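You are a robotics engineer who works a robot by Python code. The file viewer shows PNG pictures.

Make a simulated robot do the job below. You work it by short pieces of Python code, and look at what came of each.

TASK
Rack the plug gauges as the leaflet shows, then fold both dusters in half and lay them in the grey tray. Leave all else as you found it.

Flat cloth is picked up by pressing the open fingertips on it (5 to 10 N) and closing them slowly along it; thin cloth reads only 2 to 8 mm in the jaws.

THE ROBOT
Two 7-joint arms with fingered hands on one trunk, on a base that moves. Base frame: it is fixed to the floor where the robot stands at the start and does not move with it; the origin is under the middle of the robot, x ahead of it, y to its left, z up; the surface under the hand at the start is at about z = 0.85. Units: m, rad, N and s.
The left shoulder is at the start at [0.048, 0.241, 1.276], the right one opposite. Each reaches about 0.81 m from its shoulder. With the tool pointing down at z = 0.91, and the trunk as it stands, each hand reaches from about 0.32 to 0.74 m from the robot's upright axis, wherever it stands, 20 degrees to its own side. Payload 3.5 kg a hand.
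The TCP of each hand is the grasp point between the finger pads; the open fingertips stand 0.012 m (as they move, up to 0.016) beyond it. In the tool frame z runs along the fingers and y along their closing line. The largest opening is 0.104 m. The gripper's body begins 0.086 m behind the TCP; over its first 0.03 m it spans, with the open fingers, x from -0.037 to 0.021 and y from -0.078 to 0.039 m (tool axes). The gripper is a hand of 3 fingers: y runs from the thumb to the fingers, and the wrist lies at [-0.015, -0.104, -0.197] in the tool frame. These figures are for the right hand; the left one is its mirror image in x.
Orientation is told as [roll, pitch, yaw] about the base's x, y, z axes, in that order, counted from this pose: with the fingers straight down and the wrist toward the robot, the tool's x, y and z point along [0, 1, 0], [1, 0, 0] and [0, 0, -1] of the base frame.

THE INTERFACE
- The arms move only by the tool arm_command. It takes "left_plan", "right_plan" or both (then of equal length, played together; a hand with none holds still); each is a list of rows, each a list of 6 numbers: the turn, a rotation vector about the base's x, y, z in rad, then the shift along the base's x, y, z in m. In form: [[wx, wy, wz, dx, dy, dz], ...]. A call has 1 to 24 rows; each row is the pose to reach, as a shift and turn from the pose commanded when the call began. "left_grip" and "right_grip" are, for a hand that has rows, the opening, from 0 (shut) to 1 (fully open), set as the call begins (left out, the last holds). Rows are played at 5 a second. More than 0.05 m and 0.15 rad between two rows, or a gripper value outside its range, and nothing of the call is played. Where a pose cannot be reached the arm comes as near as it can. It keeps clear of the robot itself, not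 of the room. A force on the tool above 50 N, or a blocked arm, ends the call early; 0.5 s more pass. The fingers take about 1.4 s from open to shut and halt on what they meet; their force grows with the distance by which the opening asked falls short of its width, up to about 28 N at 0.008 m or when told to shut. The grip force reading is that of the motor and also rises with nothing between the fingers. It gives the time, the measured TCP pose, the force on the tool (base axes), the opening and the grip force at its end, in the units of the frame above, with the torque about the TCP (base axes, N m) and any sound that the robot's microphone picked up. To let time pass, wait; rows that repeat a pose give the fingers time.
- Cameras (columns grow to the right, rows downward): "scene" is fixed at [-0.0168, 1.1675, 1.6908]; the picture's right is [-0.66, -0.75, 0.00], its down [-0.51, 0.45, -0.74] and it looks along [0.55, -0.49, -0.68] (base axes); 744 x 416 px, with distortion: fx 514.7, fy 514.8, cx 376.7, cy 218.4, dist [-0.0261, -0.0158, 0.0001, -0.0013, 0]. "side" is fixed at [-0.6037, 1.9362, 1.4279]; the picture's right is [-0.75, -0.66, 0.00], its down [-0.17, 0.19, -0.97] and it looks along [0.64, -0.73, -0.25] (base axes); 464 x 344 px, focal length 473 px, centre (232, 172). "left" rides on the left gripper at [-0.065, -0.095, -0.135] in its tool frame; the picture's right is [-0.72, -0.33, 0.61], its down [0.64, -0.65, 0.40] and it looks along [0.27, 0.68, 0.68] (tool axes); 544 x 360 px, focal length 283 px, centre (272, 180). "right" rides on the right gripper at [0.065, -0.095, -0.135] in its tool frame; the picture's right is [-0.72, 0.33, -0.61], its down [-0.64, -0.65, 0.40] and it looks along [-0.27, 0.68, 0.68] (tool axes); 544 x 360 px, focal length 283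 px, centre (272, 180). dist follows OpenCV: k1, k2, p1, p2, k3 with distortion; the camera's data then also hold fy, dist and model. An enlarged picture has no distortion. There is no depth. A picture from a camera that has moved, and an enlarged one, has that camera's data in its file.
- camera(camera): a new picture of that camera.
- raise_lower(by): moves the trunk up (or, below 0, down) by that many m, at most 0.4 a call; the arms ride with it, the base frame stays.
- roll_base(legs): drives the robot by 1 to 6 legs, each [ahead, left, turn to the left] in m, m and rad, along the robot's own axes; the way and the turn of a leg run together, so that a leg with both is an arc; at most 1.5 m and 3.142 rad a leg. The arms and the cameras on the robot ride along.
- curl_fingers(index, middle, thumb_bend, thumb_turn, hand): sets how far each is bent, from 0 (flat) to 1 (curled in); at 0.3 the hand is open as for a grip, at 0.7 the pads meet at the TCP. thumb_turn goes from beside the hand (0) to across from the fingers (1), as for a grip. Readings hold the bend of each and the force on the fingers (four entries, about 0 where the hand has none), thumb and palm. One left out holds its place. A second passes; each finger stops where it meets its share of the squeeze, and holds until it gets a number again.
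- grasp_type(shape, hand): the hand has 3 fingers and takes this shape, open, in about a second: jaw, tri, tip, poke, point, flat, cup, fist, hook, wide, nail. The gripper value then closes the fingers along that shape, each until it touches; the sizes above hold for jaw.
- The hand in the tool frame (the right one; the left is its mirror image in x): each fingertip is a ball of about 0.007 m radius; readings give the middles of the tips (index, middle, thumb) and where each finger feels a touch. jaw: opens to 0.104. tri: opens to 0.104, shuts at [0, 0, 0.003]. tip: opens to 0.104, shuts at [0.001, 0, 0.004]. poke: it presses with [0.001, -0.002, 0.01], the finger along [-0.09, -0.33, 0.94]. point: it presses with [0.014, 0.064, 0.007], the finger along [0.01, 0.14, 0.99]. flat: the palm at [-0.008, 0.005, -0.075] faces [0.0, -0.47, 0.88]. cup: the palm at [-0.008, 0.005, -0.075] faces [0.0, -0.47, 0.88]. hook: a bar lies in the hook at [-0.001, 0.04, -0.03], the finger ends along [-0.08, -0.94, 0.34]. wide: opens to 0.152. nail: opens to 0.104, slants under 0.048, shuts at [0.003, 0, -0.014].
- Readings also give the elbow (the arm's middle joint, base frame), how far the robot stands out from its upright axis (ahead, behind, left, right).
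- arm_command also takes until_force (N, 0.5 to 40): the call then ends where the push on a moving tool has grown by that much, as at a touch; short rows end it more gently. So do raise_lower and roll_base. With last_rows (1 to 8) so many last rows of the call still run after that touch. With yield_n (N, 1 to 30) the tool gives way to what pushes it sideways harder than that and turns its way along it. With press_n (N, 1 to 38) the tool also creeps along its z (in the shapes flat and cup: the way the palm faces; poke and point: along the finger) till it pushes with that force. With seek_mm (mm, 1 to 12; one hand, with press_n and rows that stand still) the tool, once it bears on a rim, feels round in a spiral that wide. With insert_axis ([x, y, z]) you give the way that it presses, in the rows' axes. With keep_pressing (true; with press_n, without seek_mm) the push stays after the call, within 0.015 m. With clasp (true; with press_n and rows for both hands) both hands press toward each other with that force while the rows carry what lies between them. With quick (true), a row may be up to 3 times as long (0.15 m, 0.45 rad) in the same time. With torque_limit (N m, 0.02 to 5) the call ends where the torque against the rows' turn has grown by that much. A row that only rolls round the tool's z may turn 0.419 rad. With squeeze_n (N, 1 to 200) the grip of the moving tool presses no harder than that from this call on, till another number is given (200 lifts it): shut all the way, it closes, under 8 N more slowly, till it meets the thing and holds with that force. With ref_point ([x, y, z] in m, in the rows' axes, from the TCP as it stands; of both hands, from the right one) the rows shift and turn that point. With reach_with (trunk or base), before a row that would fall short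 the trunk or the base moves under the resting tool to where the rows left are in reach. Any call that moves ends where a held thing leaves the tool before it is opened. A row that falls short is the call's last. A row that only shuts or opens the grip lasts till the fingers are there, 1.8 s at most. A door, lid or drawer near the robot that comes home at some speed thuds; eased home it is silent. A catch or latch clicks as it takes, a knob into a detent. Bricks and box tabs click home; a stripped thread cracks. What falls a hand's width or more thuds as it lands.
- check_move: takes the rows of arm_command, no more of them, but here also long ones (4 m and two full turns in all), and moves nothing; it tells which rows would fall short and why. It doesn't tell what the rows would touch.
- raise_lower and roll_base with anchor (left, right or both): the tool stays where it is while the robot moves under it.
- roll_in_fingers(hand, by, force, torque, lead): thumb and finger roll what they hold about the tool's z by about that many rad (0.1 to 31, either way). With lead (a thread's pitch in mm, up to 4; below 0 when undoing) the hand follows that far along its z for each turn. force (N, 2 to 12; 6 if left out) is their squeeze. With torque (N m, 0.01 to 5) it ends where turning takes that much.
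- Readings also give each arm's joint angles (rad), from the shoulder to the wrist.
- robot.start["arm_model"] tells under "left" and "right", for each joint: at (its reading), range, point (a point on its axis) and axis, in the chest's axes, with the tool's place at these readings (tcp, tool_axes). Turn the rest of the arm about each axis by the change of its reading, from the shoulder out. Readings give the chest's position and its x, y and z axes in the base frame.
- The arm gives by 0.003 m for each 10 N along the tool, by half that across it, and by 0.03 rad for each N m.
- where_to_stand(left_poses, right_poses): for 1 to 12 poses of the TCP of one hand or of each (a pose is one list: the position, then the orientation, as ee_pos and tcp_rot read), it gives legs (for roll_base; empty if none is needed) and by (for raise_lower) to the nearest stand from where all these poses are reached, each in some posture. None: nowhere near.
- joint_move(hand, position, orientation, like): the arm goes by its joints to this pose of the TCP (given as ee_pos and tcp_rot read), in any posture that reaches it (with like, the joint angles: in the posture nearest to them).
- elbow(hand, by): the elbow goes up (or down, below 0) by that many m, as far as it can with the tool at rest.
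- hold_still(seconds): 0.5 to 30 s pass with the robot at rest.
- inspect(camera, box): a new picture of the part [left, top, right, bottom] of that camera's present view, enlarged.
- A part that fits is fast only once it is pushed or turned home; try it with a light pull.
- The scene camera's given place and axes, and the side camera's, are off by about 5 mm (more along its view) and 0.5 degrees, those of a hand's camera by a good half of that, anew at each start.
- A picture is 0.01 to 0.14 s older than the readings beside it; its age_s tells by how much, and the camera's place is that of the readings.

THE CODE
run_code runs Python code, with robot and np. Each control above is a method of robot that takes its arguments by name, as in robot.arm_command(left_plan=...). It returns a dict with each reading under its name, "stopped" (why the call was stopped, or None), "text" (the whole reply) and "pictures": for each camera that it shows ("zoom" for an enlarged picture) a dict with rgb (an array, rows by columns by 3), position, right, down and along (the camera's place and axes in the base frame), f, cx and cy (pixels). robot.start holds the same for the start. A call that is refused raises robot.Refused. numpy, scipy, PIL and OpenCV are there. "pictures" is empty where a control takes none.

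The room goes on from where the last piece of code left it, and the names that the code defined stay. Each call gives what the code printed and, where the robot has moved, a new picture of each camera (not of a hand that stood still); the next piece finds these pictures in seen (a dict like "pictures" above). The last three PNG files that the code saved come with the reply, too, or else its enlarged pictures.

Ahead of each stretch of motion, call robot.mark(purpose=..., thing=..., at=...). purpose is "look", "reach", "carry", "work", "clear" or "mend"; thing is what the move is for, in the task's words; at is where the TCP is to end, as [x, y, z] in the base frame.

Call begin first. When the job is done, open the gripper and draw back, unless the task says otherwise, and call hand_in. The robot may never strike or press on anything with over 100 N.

Request:
begin()

```text
The code runs in /workdir/runs/start0.
t: 0.0
left_ee_pos: [0.3268, 0.3745, 1.0259]
left_tcp_rot: [0.0, 0.0, 0.0]
left_wrist_force: [-0.8, 0.1, -0.1]
left_wrist_torque: [0.05, -0.01, -0.02]
left_grip_width: 0.1036
left_gripper_force: 0.1
left_shape: jaw
left_bend: [0.3, 0.3, 0.3, 0.97]
left_finger forces: [0.1, 0.0, 0.1, 0.1, 0.0, 0.0]
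left_fingertips: [[-0.0053, 0.0586, 0.0032], [0.0111, 0.0595, 0.0042], [0.0001, -0.0589, 0.0013]]
left_joint angles: [-0.456, 0.925, 0.604, 2.51, 0.906, -1.41, 0.464]
left_elbow: [-0.0164, 0.4912, 1.1194]
right_ee_pos: [0.4087, 0.0032, 0.9767]
right_tcp_rot: [0.0, 0.001, -0.001]
right_wrist_force: [-0.3, 0.0, 0.1]
right_wrist_torque: [-0.02, 0.0, 0.01]
right_grip_width: 0.1033
right_gripper_force: 0.1
right_shape: jaw
right_bend: [0.3, 0.3, 0.3, 0.97]
right_finger forces: [0.0, 0.0, 0.1, 0.0, 0.0, 0.1]
right_fingertips: [[0.0059, 0.0577, 0.0029], [-0.0114, 0.0586, 0.0033], [-0.0008, -0.0584, 0.0021]]
right_joint angles: [0.733, 0.122, -1.066, 2.012, 0.072, -1.909, 1.093]
right_elbow: [0.2437, -0.2512, 1.0433]
trunk travel left (down, up): [-0.372, 0.382]
robot x, y, heading: [-0.0017, 0.0004, -0.003]
stands out: [0.486, 0.24, 0.567, 0.323]
chest position: [0.028, -0.0005, 1.2792]
chest axes: [[0.997, 0.0, -0.0771], [0.0, 1.0, 0.0], [0.0771, 0.0, 0.997]]
at 0 s; pictures: scene, right, left, side
```

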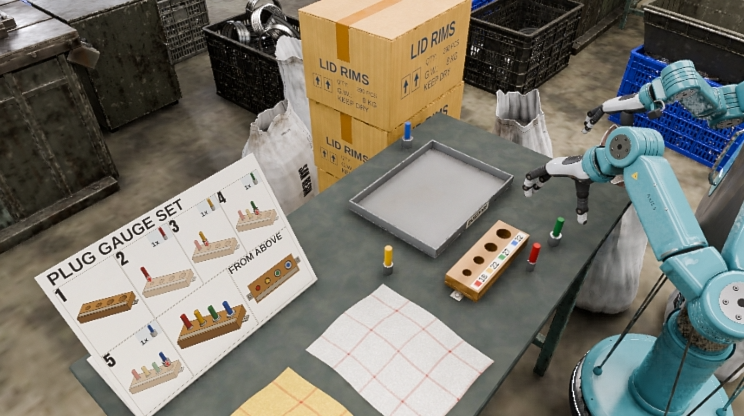

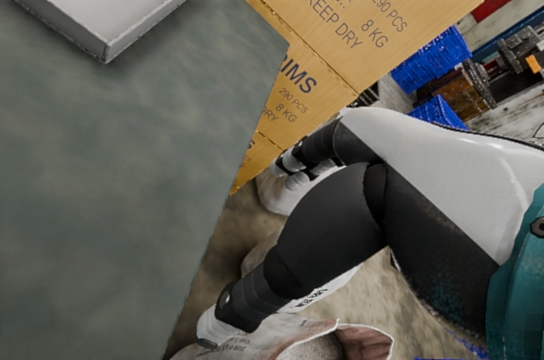

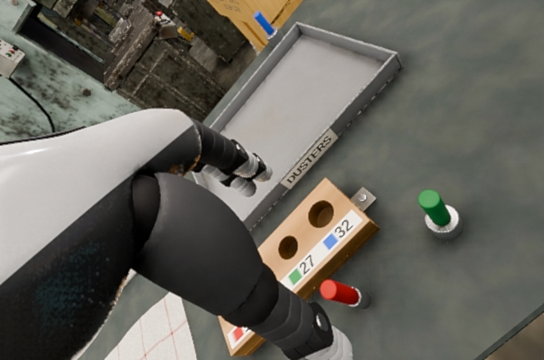

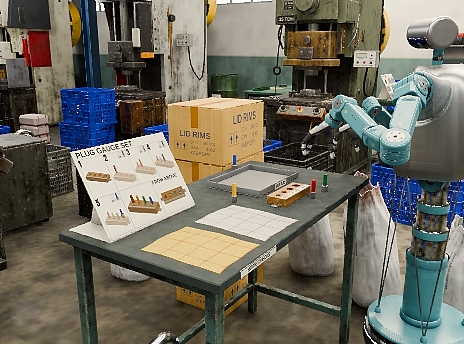

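```python
from PIL import Image
import cv2
def save(p,name):
    Image.fromarray(np.asarray(p['rgb']).astype(np.uint8)).save(name)
r=robot.inspect(camera='scene',box=[25,145,325,416]); save(r['pictures']['zoom'],'leaf.png')
print({k:(v if k!='rgb' else v.shape) for k,v in r['pictures']['zoom'].items()})
r=robot.inspect(camera='scene',box=[370,190,590,320]); save(r['pictures']['zoom'],'rack.png')
r=robot.inspect(camera='side',box=[130,140,370,300]); save(r['pictures']['zoom'],'side.png')
print(robot.start.keys())
for c,p in robot.start['pictures'].items(): print(c,{k:(v if k!='rgb' else v.shape) for k,v in p.items()})
print(robot.start['arm_model'])
```

```text
{'position': array([-0.0168,  1.1675,  1.6908]), 'right': array([-0.6615, -0.75  ,  0.    ]), 'down': array([-0.5069,  0.4471, -0.737 ]), 'along': array([ 0.5527, -0.4875, -0.6759]), 'f': 776.5, 'cx': 608.6, 'cy': 112.3, 'age_s': 0.1, 'rgb': (417, 744, 3)}
dict_keys(['stopped', 'text', 't', 'left_ee_pos', 'left_tcp_rot', 'left_wrist_force', 'left_wrist_torque', 'left_grip_width', 'left_gripper_force', 'left_shape', 'left_bend', 'left_finger forces', 'left_fingertips', 'left_joint angles', 'left_elbow', 'right_ee_pos', 'right_tcp_rot', 'right_wrist_force', 'right_wrist_torque', 'right_grip_width', 'right_gripper_force', 'right_shape', 'right_bend', 'right_finger forces', 'right_fingertips', 'right_joint angles', 'right_elbow', 'trunk travel left (down, up)', 'robot x, y, heading', 'stands out', 'chest position', 'chest axes', 'pictures', 'arm_model'])
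scene {'position': array([-0.0168,  1.1675,  1.6908]), 'right': array([-0.6615, -0.75  ,  0.    ]), 'down': array([-0.5069,  0.4471, -0.737 ]), 'along': array([ 0.5527, -0.4875, -0.6759]), 'f': 514.7, 'cx': 376.7, 'cy': 218.4, 'fy': 514.8, 'dist': array([-0.0261, -0.0158,  0.0001, -0.0013,  0.    ]), 'model': 'radial', 'age_s': 0.1, 'rgb': (416, 744, 3)}
right {'position': array([0.3146, 0.0675, 1.1107]), 'right': array([ 0.3274, -0.7186,  0.6136]), 'down': array([-0.6528, -0.6414, -0.403 ]), 'along': array([ 0.6832, -0.2686, -0.6791]), 'f': 283.0, 'cx': 272.0, 'cy': 180.0, 'age_s': 0.024, 'rgb': (360, 544, 3)}
left {'position': array([0.2319, 0.3083, 1.1598]), 'right': array([-0.3271, -0.7191, -0.6131]), 'down': array([-0.6527,  0.6411, -0.4037]), 'along': array([ 0.6834,  0.2682, -0.679 ]), 'f': 283.0, 'cx': 272.0, 'cy': 180.0, 'age_s': 0.031, 'rgb': (360, 544, 3)}
side {'position': array([-0.6037,  1.9362,  1.4279]), 'right': array([-0.7522, -0.659 ,  0.    ]), 'down': array([-0.1659,  0.1893, -0.9678]), 'along': array([ 0.6378, -0.7279, -0.2517]), 'f': 472.6, 'cx': 232.0, 'cy': 172.0, 'age_s': 0.085, 'rgb': (344, 464, 3)}
{'left': {'at': [-0.45553, 0.9252, 0.60476, 2.50996, 0.906, -1.40953, 0.46496], 'range': [[-1.15192, 2.96706], [-0.40143, 2.56563], [-2.56563, 2.56563], [0.03491, 2.51327], [-2.86234, 2.86234], [-2.00713, 2.00713], [-3.00197, 3.00197]], 'point': [[0.02, 0.1735, 0.0], [0.02, 0.2405, 0.0], [-0.0039, 0.3128, -0.0489], [-0.0329, 0.4913, -0.1616], [0.0528, 0.4733, -0.1285], [0.1982, 0.3895, -0.0408], [0.2345, 0.3895, -0.082]], 'axis': [[0.0, -1.0, 0.0], [0.898, 0.0, -0.4399], [0.2647, -0.7988, 0.5403], [0.2215, -0.495, -0.8402], [-0.7678, 0.4427, -0.4632], [-0.3365, -0.8938, -0.2965], [-0.6614, 0.0003, 0.75]], 'slides': [False, False, False, False, False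, False, False], 'tcp': [0.3174, 0.3743, -0.2294], 'tool_axes': [[0.0002, 1.0, -0.0001], [0.997, -0.0002, 0.0769], [0.0769, -0.0002, -0.997]]}, 'right': {'at': [0.73339, 0.12147, -1.06622, 2.01184, 0.07208, -1.91009, 1.09258], 'range': [[-1.15192, 2.96706], [-0.40143, 2.56563], [-2.56563, 2.56563], [0.03491, 2.51327], [-2.86234, 2.86234], [-2.00713, 2.00713], [-3.00197, 3.00197]], 'point': [[0.02, -0.1735, 0.0], [0.02, -0.2405, 0.0], [0.0801, -0.2515, -0.0667], [0.2328, -0.2521, -0.2154], [0.2647, -0.17, -0.1838], [0.2846, -0.0114, -0.0823], [0.321, -0.0115, -0.1235]], 'axis': [[0.0, -1.0, 0.0], [-0.7429, 0.0, -0.6694], [0.6644, -0.1212, -0.7374], [0.6111, -0.4798, 0.6295], [0.1053, 0.8375, 0.5361], [0.666, -0.4597, 0.5874], [0.6613, -0.0004, -0.7501]], 'slides': [False, False, False, False, False, False, False], 'tcp': [0.4039, 0.0036, -0.2709], 'tool_axes': [[-0.0001, 1.0, -0.0007], [0.9971, 0.0002, 0.0767], [0.0767, -0.0007, -0.9971]]}}
at 0 s; pictures: leaf.png, rack.png, side.png
```

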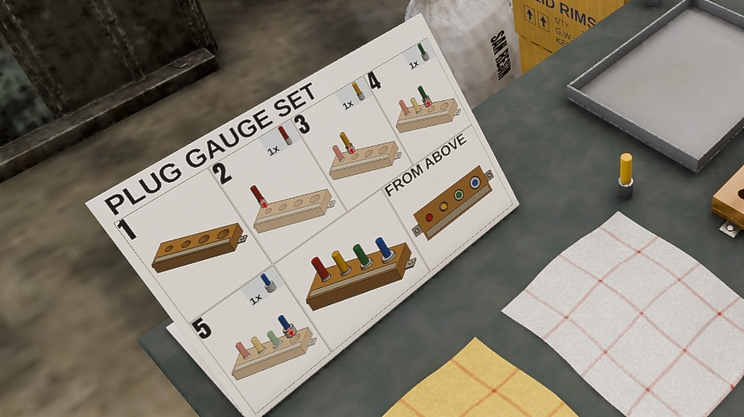

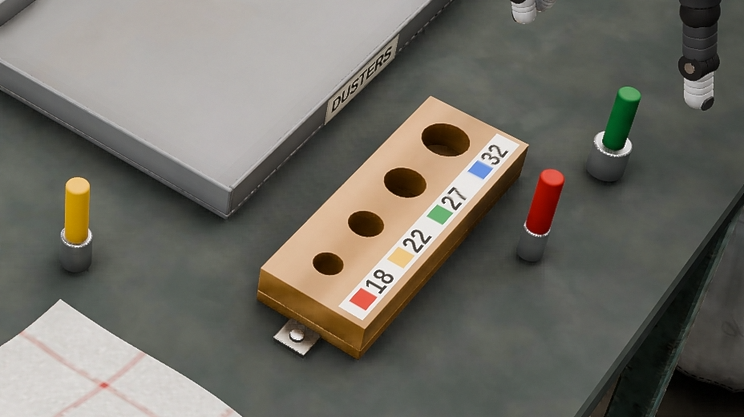

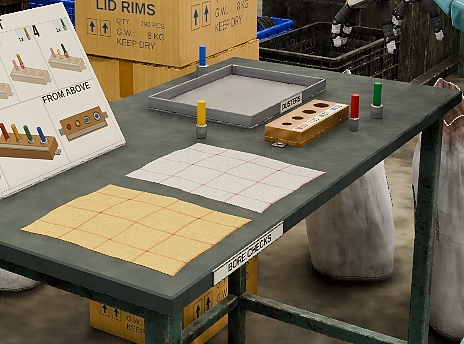

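```python
r=robot.inspect(camera='scene',box=[120,160,300,300]); save(r['pictures']['zoom'],'a.png')
r=robot.inspect(camera='scene',box=[90,270,310,410]); save(r['pictures']['zoom'],'b.png')
r=robot.inspect(camera='scene',box=[130,215,240,300]); save(r['pictures']['zoom'],'c.png')
```

```text
at 0 s; pictures: a.png, b.png, c.png
```

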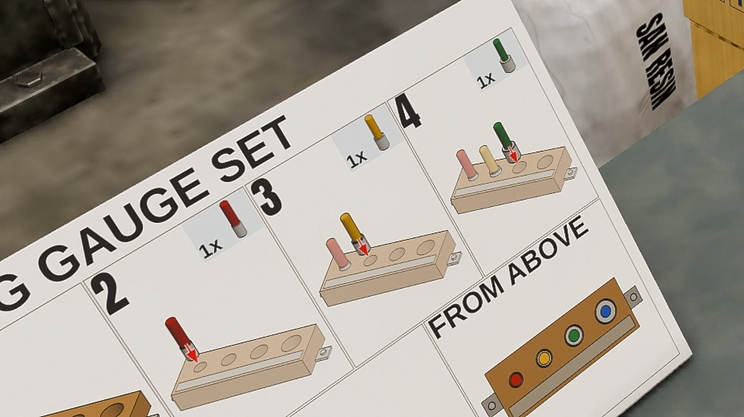

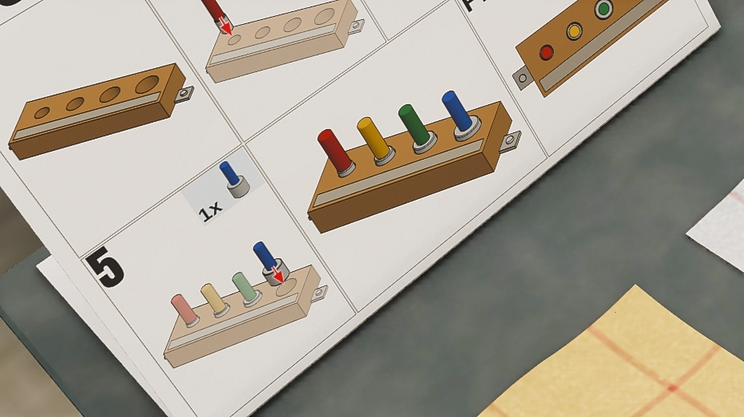

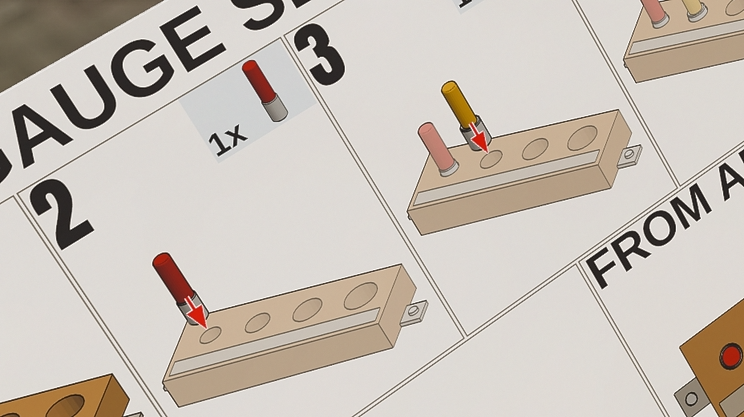

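```python
def ray(p,u,v):
    fy=p.get('fy',p['f'])
    if 'dist' in p and p['dist'] is not None:
        K=np.array([[p['f'],0,p['cx']],[0,fy,p['cy']],[0,0,1.]])
        x,y=cv2.undistortPoints(np.array([[[u,v]]],float),K,np.array(p['dist'],float))[0,0]
    else:
        x=(u-p['cx'])/p['f']; y=(v-p['cy'])/fy
    d=np.array(p['along'])+x*np.array(p['right'])+y*np.array(p['down'])
    return np.array(p['position'],float), d/np.linalg.norm(d)
def onz(p,u,v,z):
    o,d=ray(p,u,v); return o+d*(z-o[2])/d[2]
def tri(*obs):
    A=np.zeros((3,3));b=np.zeros(3);rs=[]
    for p,u,v in obs:
        o,d=ray(p,u,v);M=np.eye(3)-np.outer(d,d);A+=M;b+=M@o;rs.append((o,d))
    X=np.linalg.solve(A,b)
    return X,[float(np.linalg.norm(np.cross(X-o,d))) for o,d in rs]
def proj(p,X):
    d=np.array(X)-p['position'];x=d@p['right']/(d@p['along']);y=d@p['down']/(d@p['along'])
    if 'dist' in p:
        k1,k2,p1,p2,k3=p['dist'];r2=x*x+y*y;k=1+k1*r2+k2*r2*r2+k3*r2**3
        x,y=x*k+2*p1*x*y+p2*(r2+2*x*x),y*k+p1*(r2+2*y*y)+2*p2*x*y
    return np.array([p['cx']+p['f']*x,p['cy']+p.get('fy',p['f'])*y])
def zoom(cam,box,name=None):
    p=robot.inspect(camera=cam,box=box)['pictures']['zoom']
    if name: save(p,name)
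    return p
np.set_printoptions(precision=4,suppress=True)
S0=robot.start['pictures']
zs1=zoom('scene',[440,205,580,305],'a.png')
zl1=zoom('left',[250,160,490,340],'b.png')
zd1=zoom('side',[260,165,340,215],'c.png')
for z in (zs1,zl1,zd1): print({k:(v if k!='rgb' else v.shape) for k,v in z.items()})
```

```text
{'position': array([-0.0168,  1.1675,  1.6908]), 'right': array([-0.6615, -0.75  ,  0.    ]), 'down': array([-0.5069,  0.4471, -0.737 ]), 'along': array([ 0.5527, -0.4875, -0.6759]), 'f': 2133.0, 'cx': -183.7, 'cy': 55.8, 'age_s': 0.1, 'rgb': (417, 744, 3)}
{'position': array([0.2319, 0.3083, 1.1598]), 'right': array([-0.3271, -0.7191, -0.6131]), 'down': array([-0.6527,  0.6411, -0.4037]), 'along': array([ 0.6834,  0.2682, -0.679 ]), 'f': 566.0, 'cx': 76.0, 'cy': 40.0, 'age_s': 0.031, 'rgb': (360, 544, 3)}
{'position': array([-0.6037,  1.9362,  1.4279]), 'right': array([-0.7522, -0.659 ,  0.    ]), 'down': array([-0.1659,  0.1893, -0.9678]), 'along': array([ 0.6378, -0.7279, -0.2517]), 'f': 2740.9, 'cx': -162.4, 'cy': 67.6, 'age_s': 0.085, 'rgb': (344, 464, 3)}
at 0 s; pictures: a.png, b.png, c.png
```

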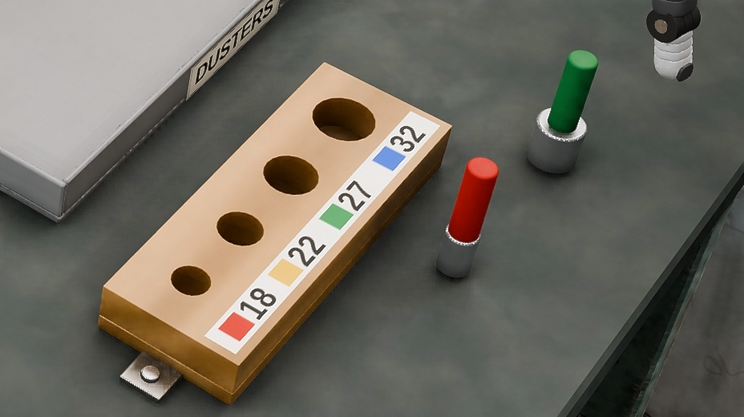

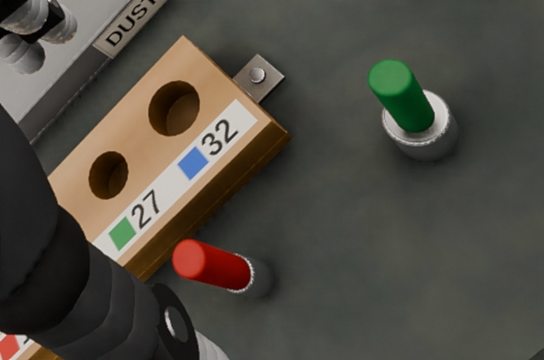

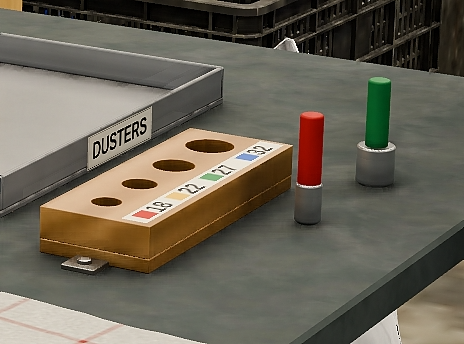

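```python
pts={
'red top':[(zs1,483,167),(zl1,189,259),(zd1,312,115)],
'green top':[(zs1,583,59),(zl1,390,78),(zd1,379,80.5)],
'h32':[(zs1,344,119),(zl1,174,108),(zd1,209,146)],
'h27':[(zs1,291,174.5),(zl1,108.5,175),(zd1,174,165.5)],
'h22':[(zs1,240,228.5),(zd1,139.5,184)],
'h18':[(zs1,191,280.5),(zd1,106.5,201.5)],
'c far':[(zs1,325,62),(zl1,183,36),(zd1,190,128)],
'c near':[(zs1,452,126),(zl1,290,134),(zd1,293,145)],
'bolt':[(zs1,150,373),(zd1,85,259)],
'c3':[(zs1,104,286),(zd1,41,206)],
'c4':[(zs1,238,366),(zd1,150,227)],
'c4b':[(zs1,230,405),(zd1,149,273)],
}
for k,o in pts.items():
    print(k,*tri(*o))
    if len(o)==3: print('    s+l',*tri(o[0],o[1]),' s+d',*tri(o[0],o[2]))
zs2=zoom('scene',[350,230,440,290],'a.png')
zs3=zoom('scene',[365,105,455,165],'b.png')
zd2=zoom('side',[200,150,280,210],'c.png')
```

```text
red top [0.3236 0.4044 0.9268] [0.01227002678538219, 0.005434785973996088, 0.010755774198702446]
    s+l [0.3294 0.4056 0.911 ] [0.002370303453971981, 0.002370303453972134]  s+d [0.3116 0.4307 0.9433] [0.00803614498234525, 0.008036144982345554]
green top [0.3368 0.2943 0.9266] [0.01393993599913247, 0.0061506950820622375, 0.010428534945299888]
    s+l [0.3472 0.2866 0.9016] [0.0020382973057188484, 0.0020382973057189386]  s+d [0.3239 0.3255 0.9431] [0.00868669963989805, 0.008686699639898146]
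h32 [0.4161 0.387  0.8835] [0.013115988526544753, 0.005484884909781189, 0.011116982273839206]
    s+l [0.426  0.3864 0.8648] [1.7897631997118713e-05, 1.7897631996880466e-05]  s+d [0.3996 0.417  0.9027] [0.007893092397322386, 0.007893092397322233]
h27 [0.4075 0.4433 0.8839] [0.012508389625122187, 0.005197745437265396, 0.011106918776879738]
    s+l [0.4157 0.4452 0.8679] [0.0004590091750280975, 0.0004590091750281587]  s+d [0.392  0.4702 0.9024] [0.007854435383308928, 0.007854435383308952]
h22 [0.3849 0.5194 0.9024] [0.0074645641908361975, 0.007464564190835937]
h18 [0.3783 0.5647 0.9026] [0.007078936660023029, 0.007078936660023269]
c far [0.452  0.3581 0.8839] [0.01352039729273067, 0.005350142444595297, 0.011097453669625794]
    s+l [0.4641 0.356  0.8643] [0.0011256272367829077, 0.0011256272367829842]  s+d [0.4339 0.3899 0.9034] [0.008090995515331276, 0.008090995515331252]
c near [0.3703 0.3451 0.8817] [0.015111065404725689, 0.011522172047662678, 0.011981974708526784]
    s+l [0.3794 0.3406 0.8566] [0.00682917050691712, 0.006829170506917118]  s+d [0.3585 0.3771 0.9021] [0.008642163494462483, 0.008642163494462497]
bolt [0.3647 0.6056 0.8773] [0.0071319764442742285, 0.007131976444274285]
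c3 [0.4041 0.5997 0.9028] [0.006875490717436955, 0.00687549071743663]
c4 [0.3286 0.5877 0.9014] [0.00718573705594266, 0.007185737055942708]
c4b [0.3289 0.5869 0.871 ] [0.007245255759036487, 0.007245255759036692]
at 0 s; pictures: a.png, b.png, c.png
```

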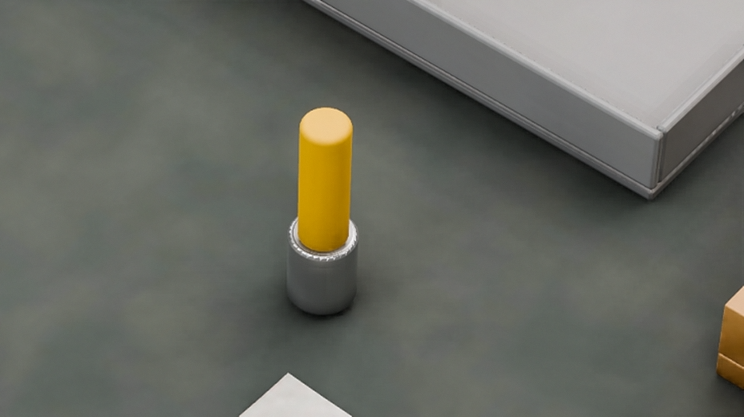

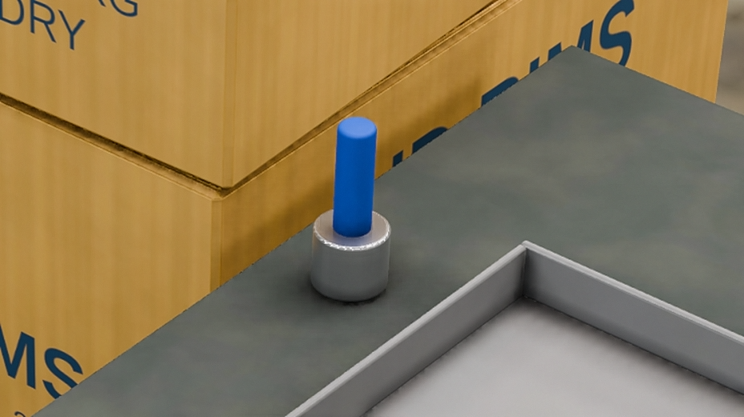

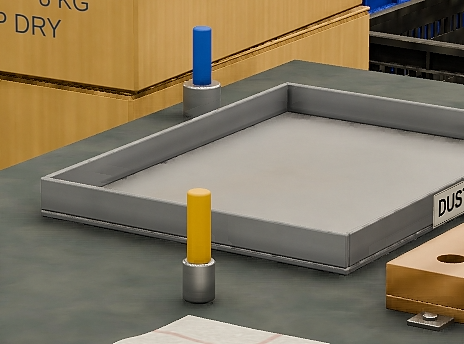

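```python
from scipy.spatial.transform import Rotation as Rot
R0=np.array([[0,1,0],[1,0,0],[0,0,-1.]]).T
def Rtool(rpy): return Rot.from_euler('xyz',rpy).as_matrix()@R0
def tips(r,h):
    R=Rtool(r[h+'_tcp_rot']); return np.array(r[h+'_ee_pos'])+np.array(r[h+'_fingertips'])@R.T
def draw(p,Xs,name,rad=0.007,scale=1):
    im=np.ascontiguousarray(p['rgb']).astype(np.uint8).copy()
    if scale!=1: im=cv2.resize(im,None,fx=scale,fy=scale,interpolation=cv2.INTER_CUBIC)
    for X in Xs:
        uv=(proj(p,X)+0.5)*scale-0.5; rr=p['f']*rad/((np.array(X)-p['position'])@p['along'])*scale
        cv2.circle(im,(int(uv[0]*16),int(uv[1]*16)),max(16,int(rr*16)),(255,0,255),1,cv2.LINE_AA,4)
    Image.fromarray(im).save(name)
st=robot.start
TL=tips(st,'left');TR=tips(st,'right');print(TL,TR)
zs4=zoom('scene',[510,150,620,235]);draw(zs4,TL,'a.png')
zs5=zoom('scene',[570,85,660,145]);draw(zs5,TR,'b.png')
zd3=zoom('side',[300,100,380,160]);draw(zd3,list(TL)+list(TR),'c.png',scale=2)
```

```text
[[0.3854 0.3692 1.0227]
 [0.3863 0.3856 1.0217]
 [0.2679 0.3746 1.0246]] [[ 0.4664  0.009   0.9737]
 [ 0.4673 -0.0083  0.9733]
 [ 0.3503  0.0025  0.9747]]
at 0 s; pictures: a.png, b.png, c.png
```

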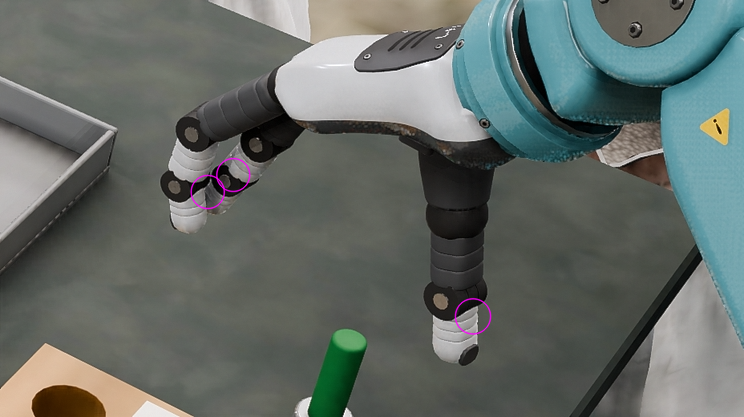

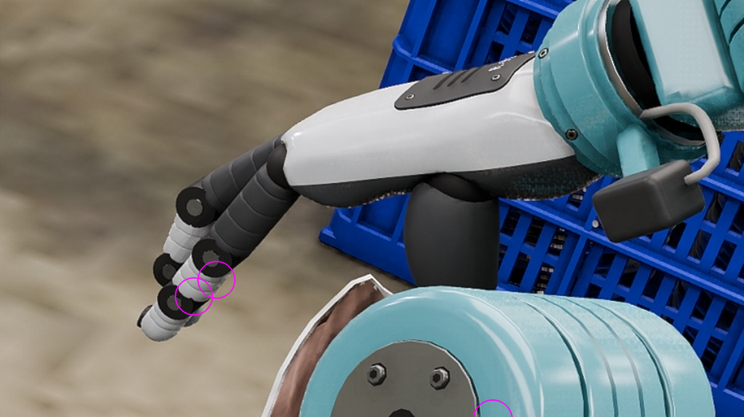

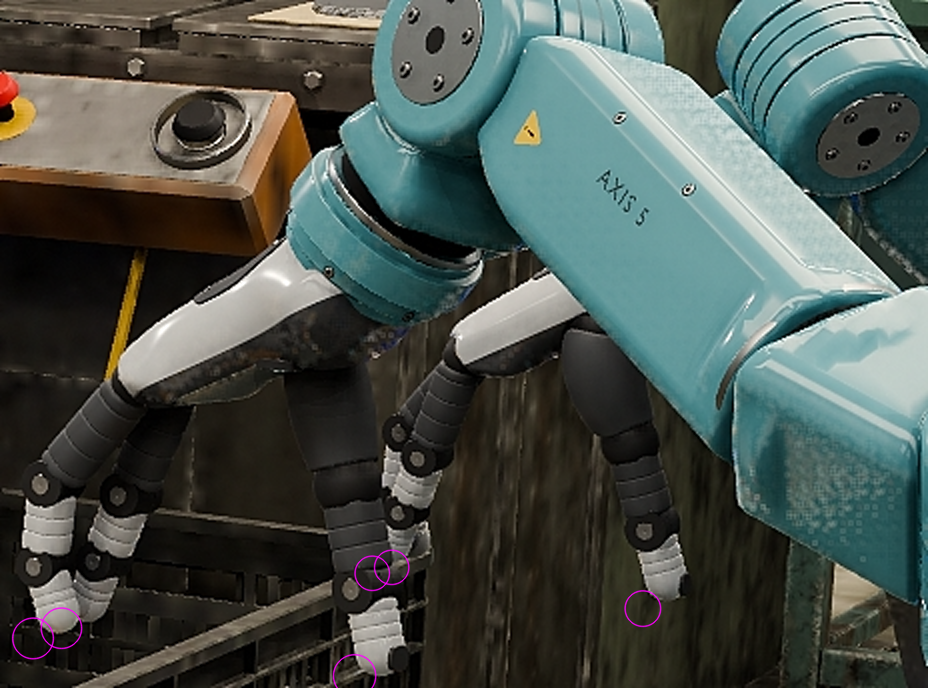

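```python
zl2=zoom('left',[230,0,430,130]);draw(zl2,[],'a.png',scale=2)
zr1=zoom('right',[60,0,330,180]);draw(zr1,[],'b.png',scale=2)
zs6=zoom('scene',[335,105,535,265]);draw(zs6,[],'c.png',scale=2)
```

```text
at 0 s; pictures: a.png, b.png, c.png
```

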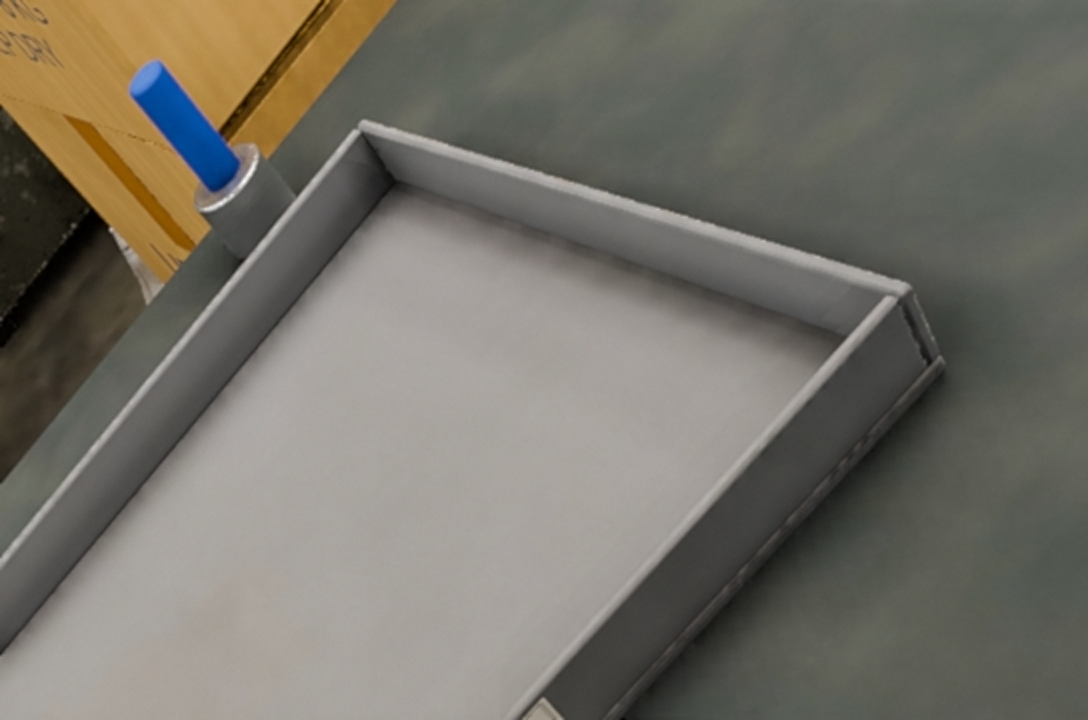

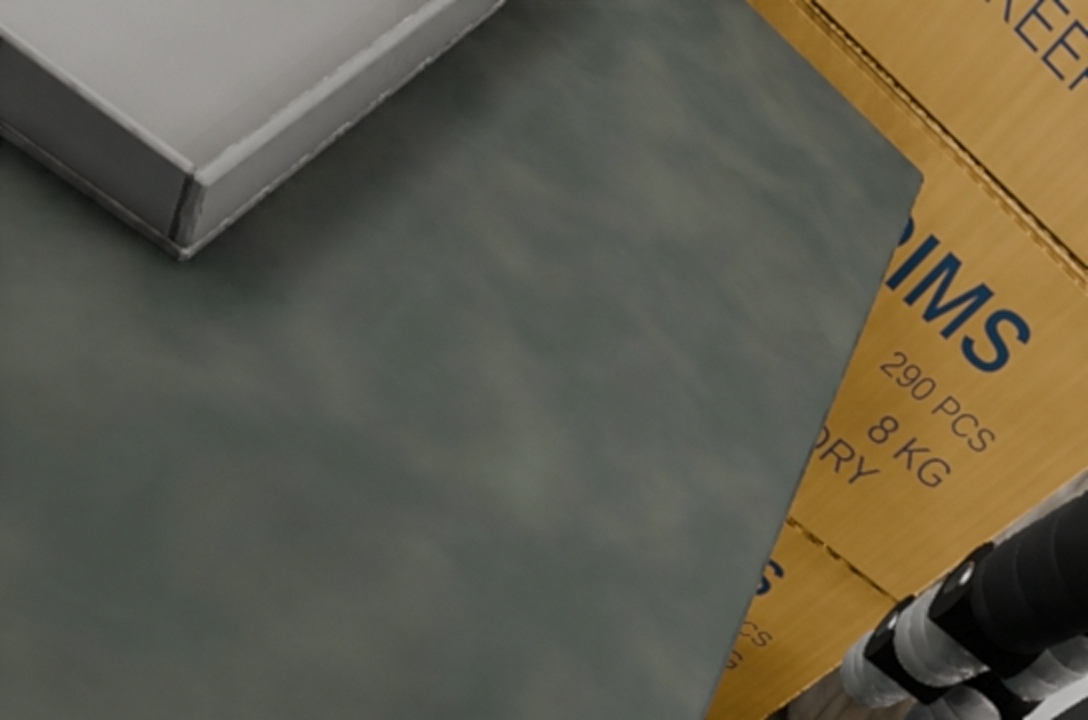

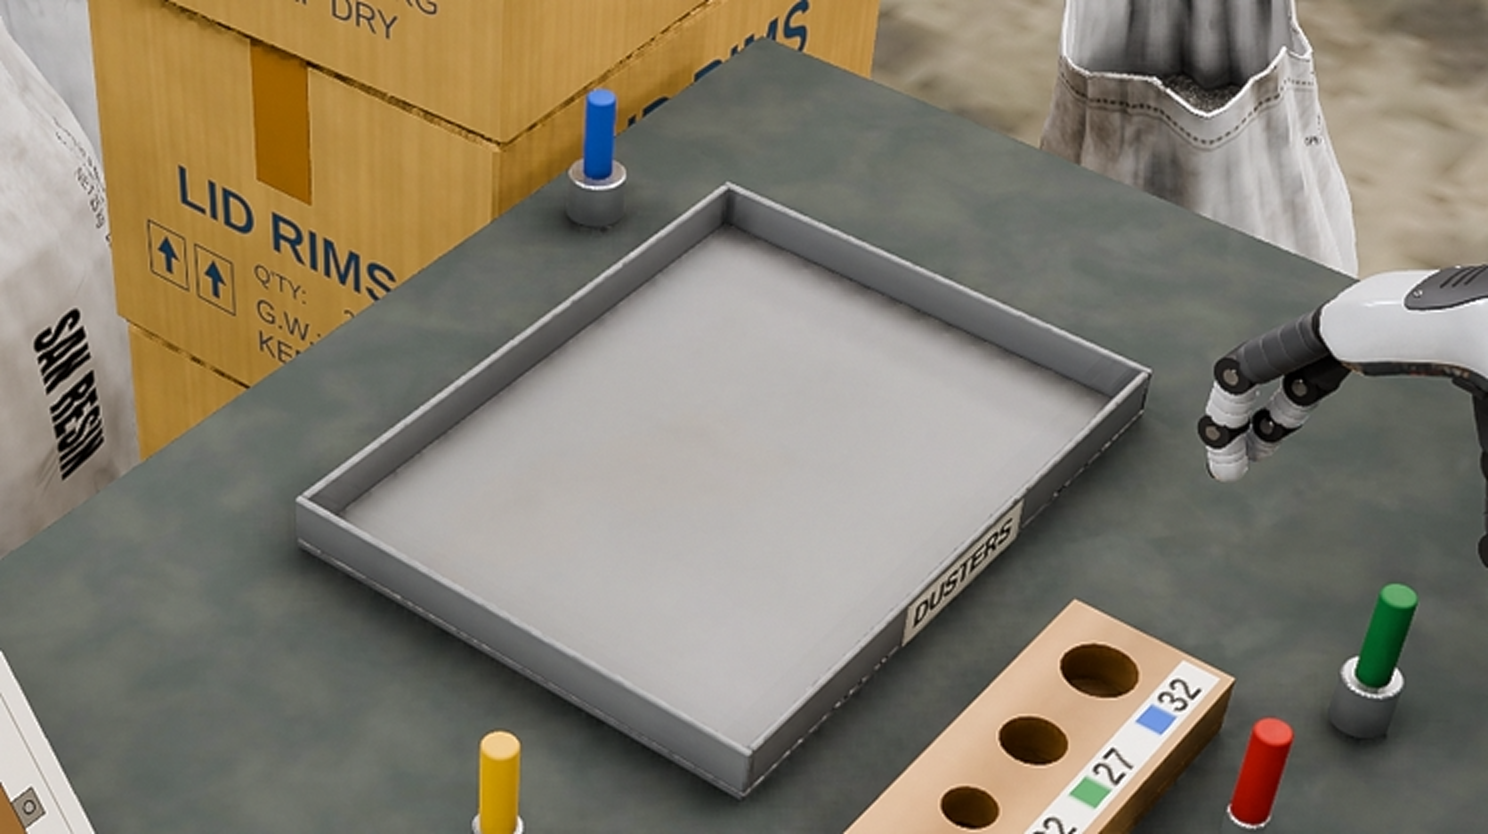

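```python
zs7=zoom('scene',[220,270,510,416]);draw(zs7,[],'a.png',scale=2)
zd4=zoom('side',[200,140,380,230]);draw(zd4,[],'b.png',scale=3)
zd5=zoom('side',[130,190,310,300]);draw(zd5,[],'c.png',scale=3)
```

```text
at 0 s; pictures: a.png, b.png, c.png
```

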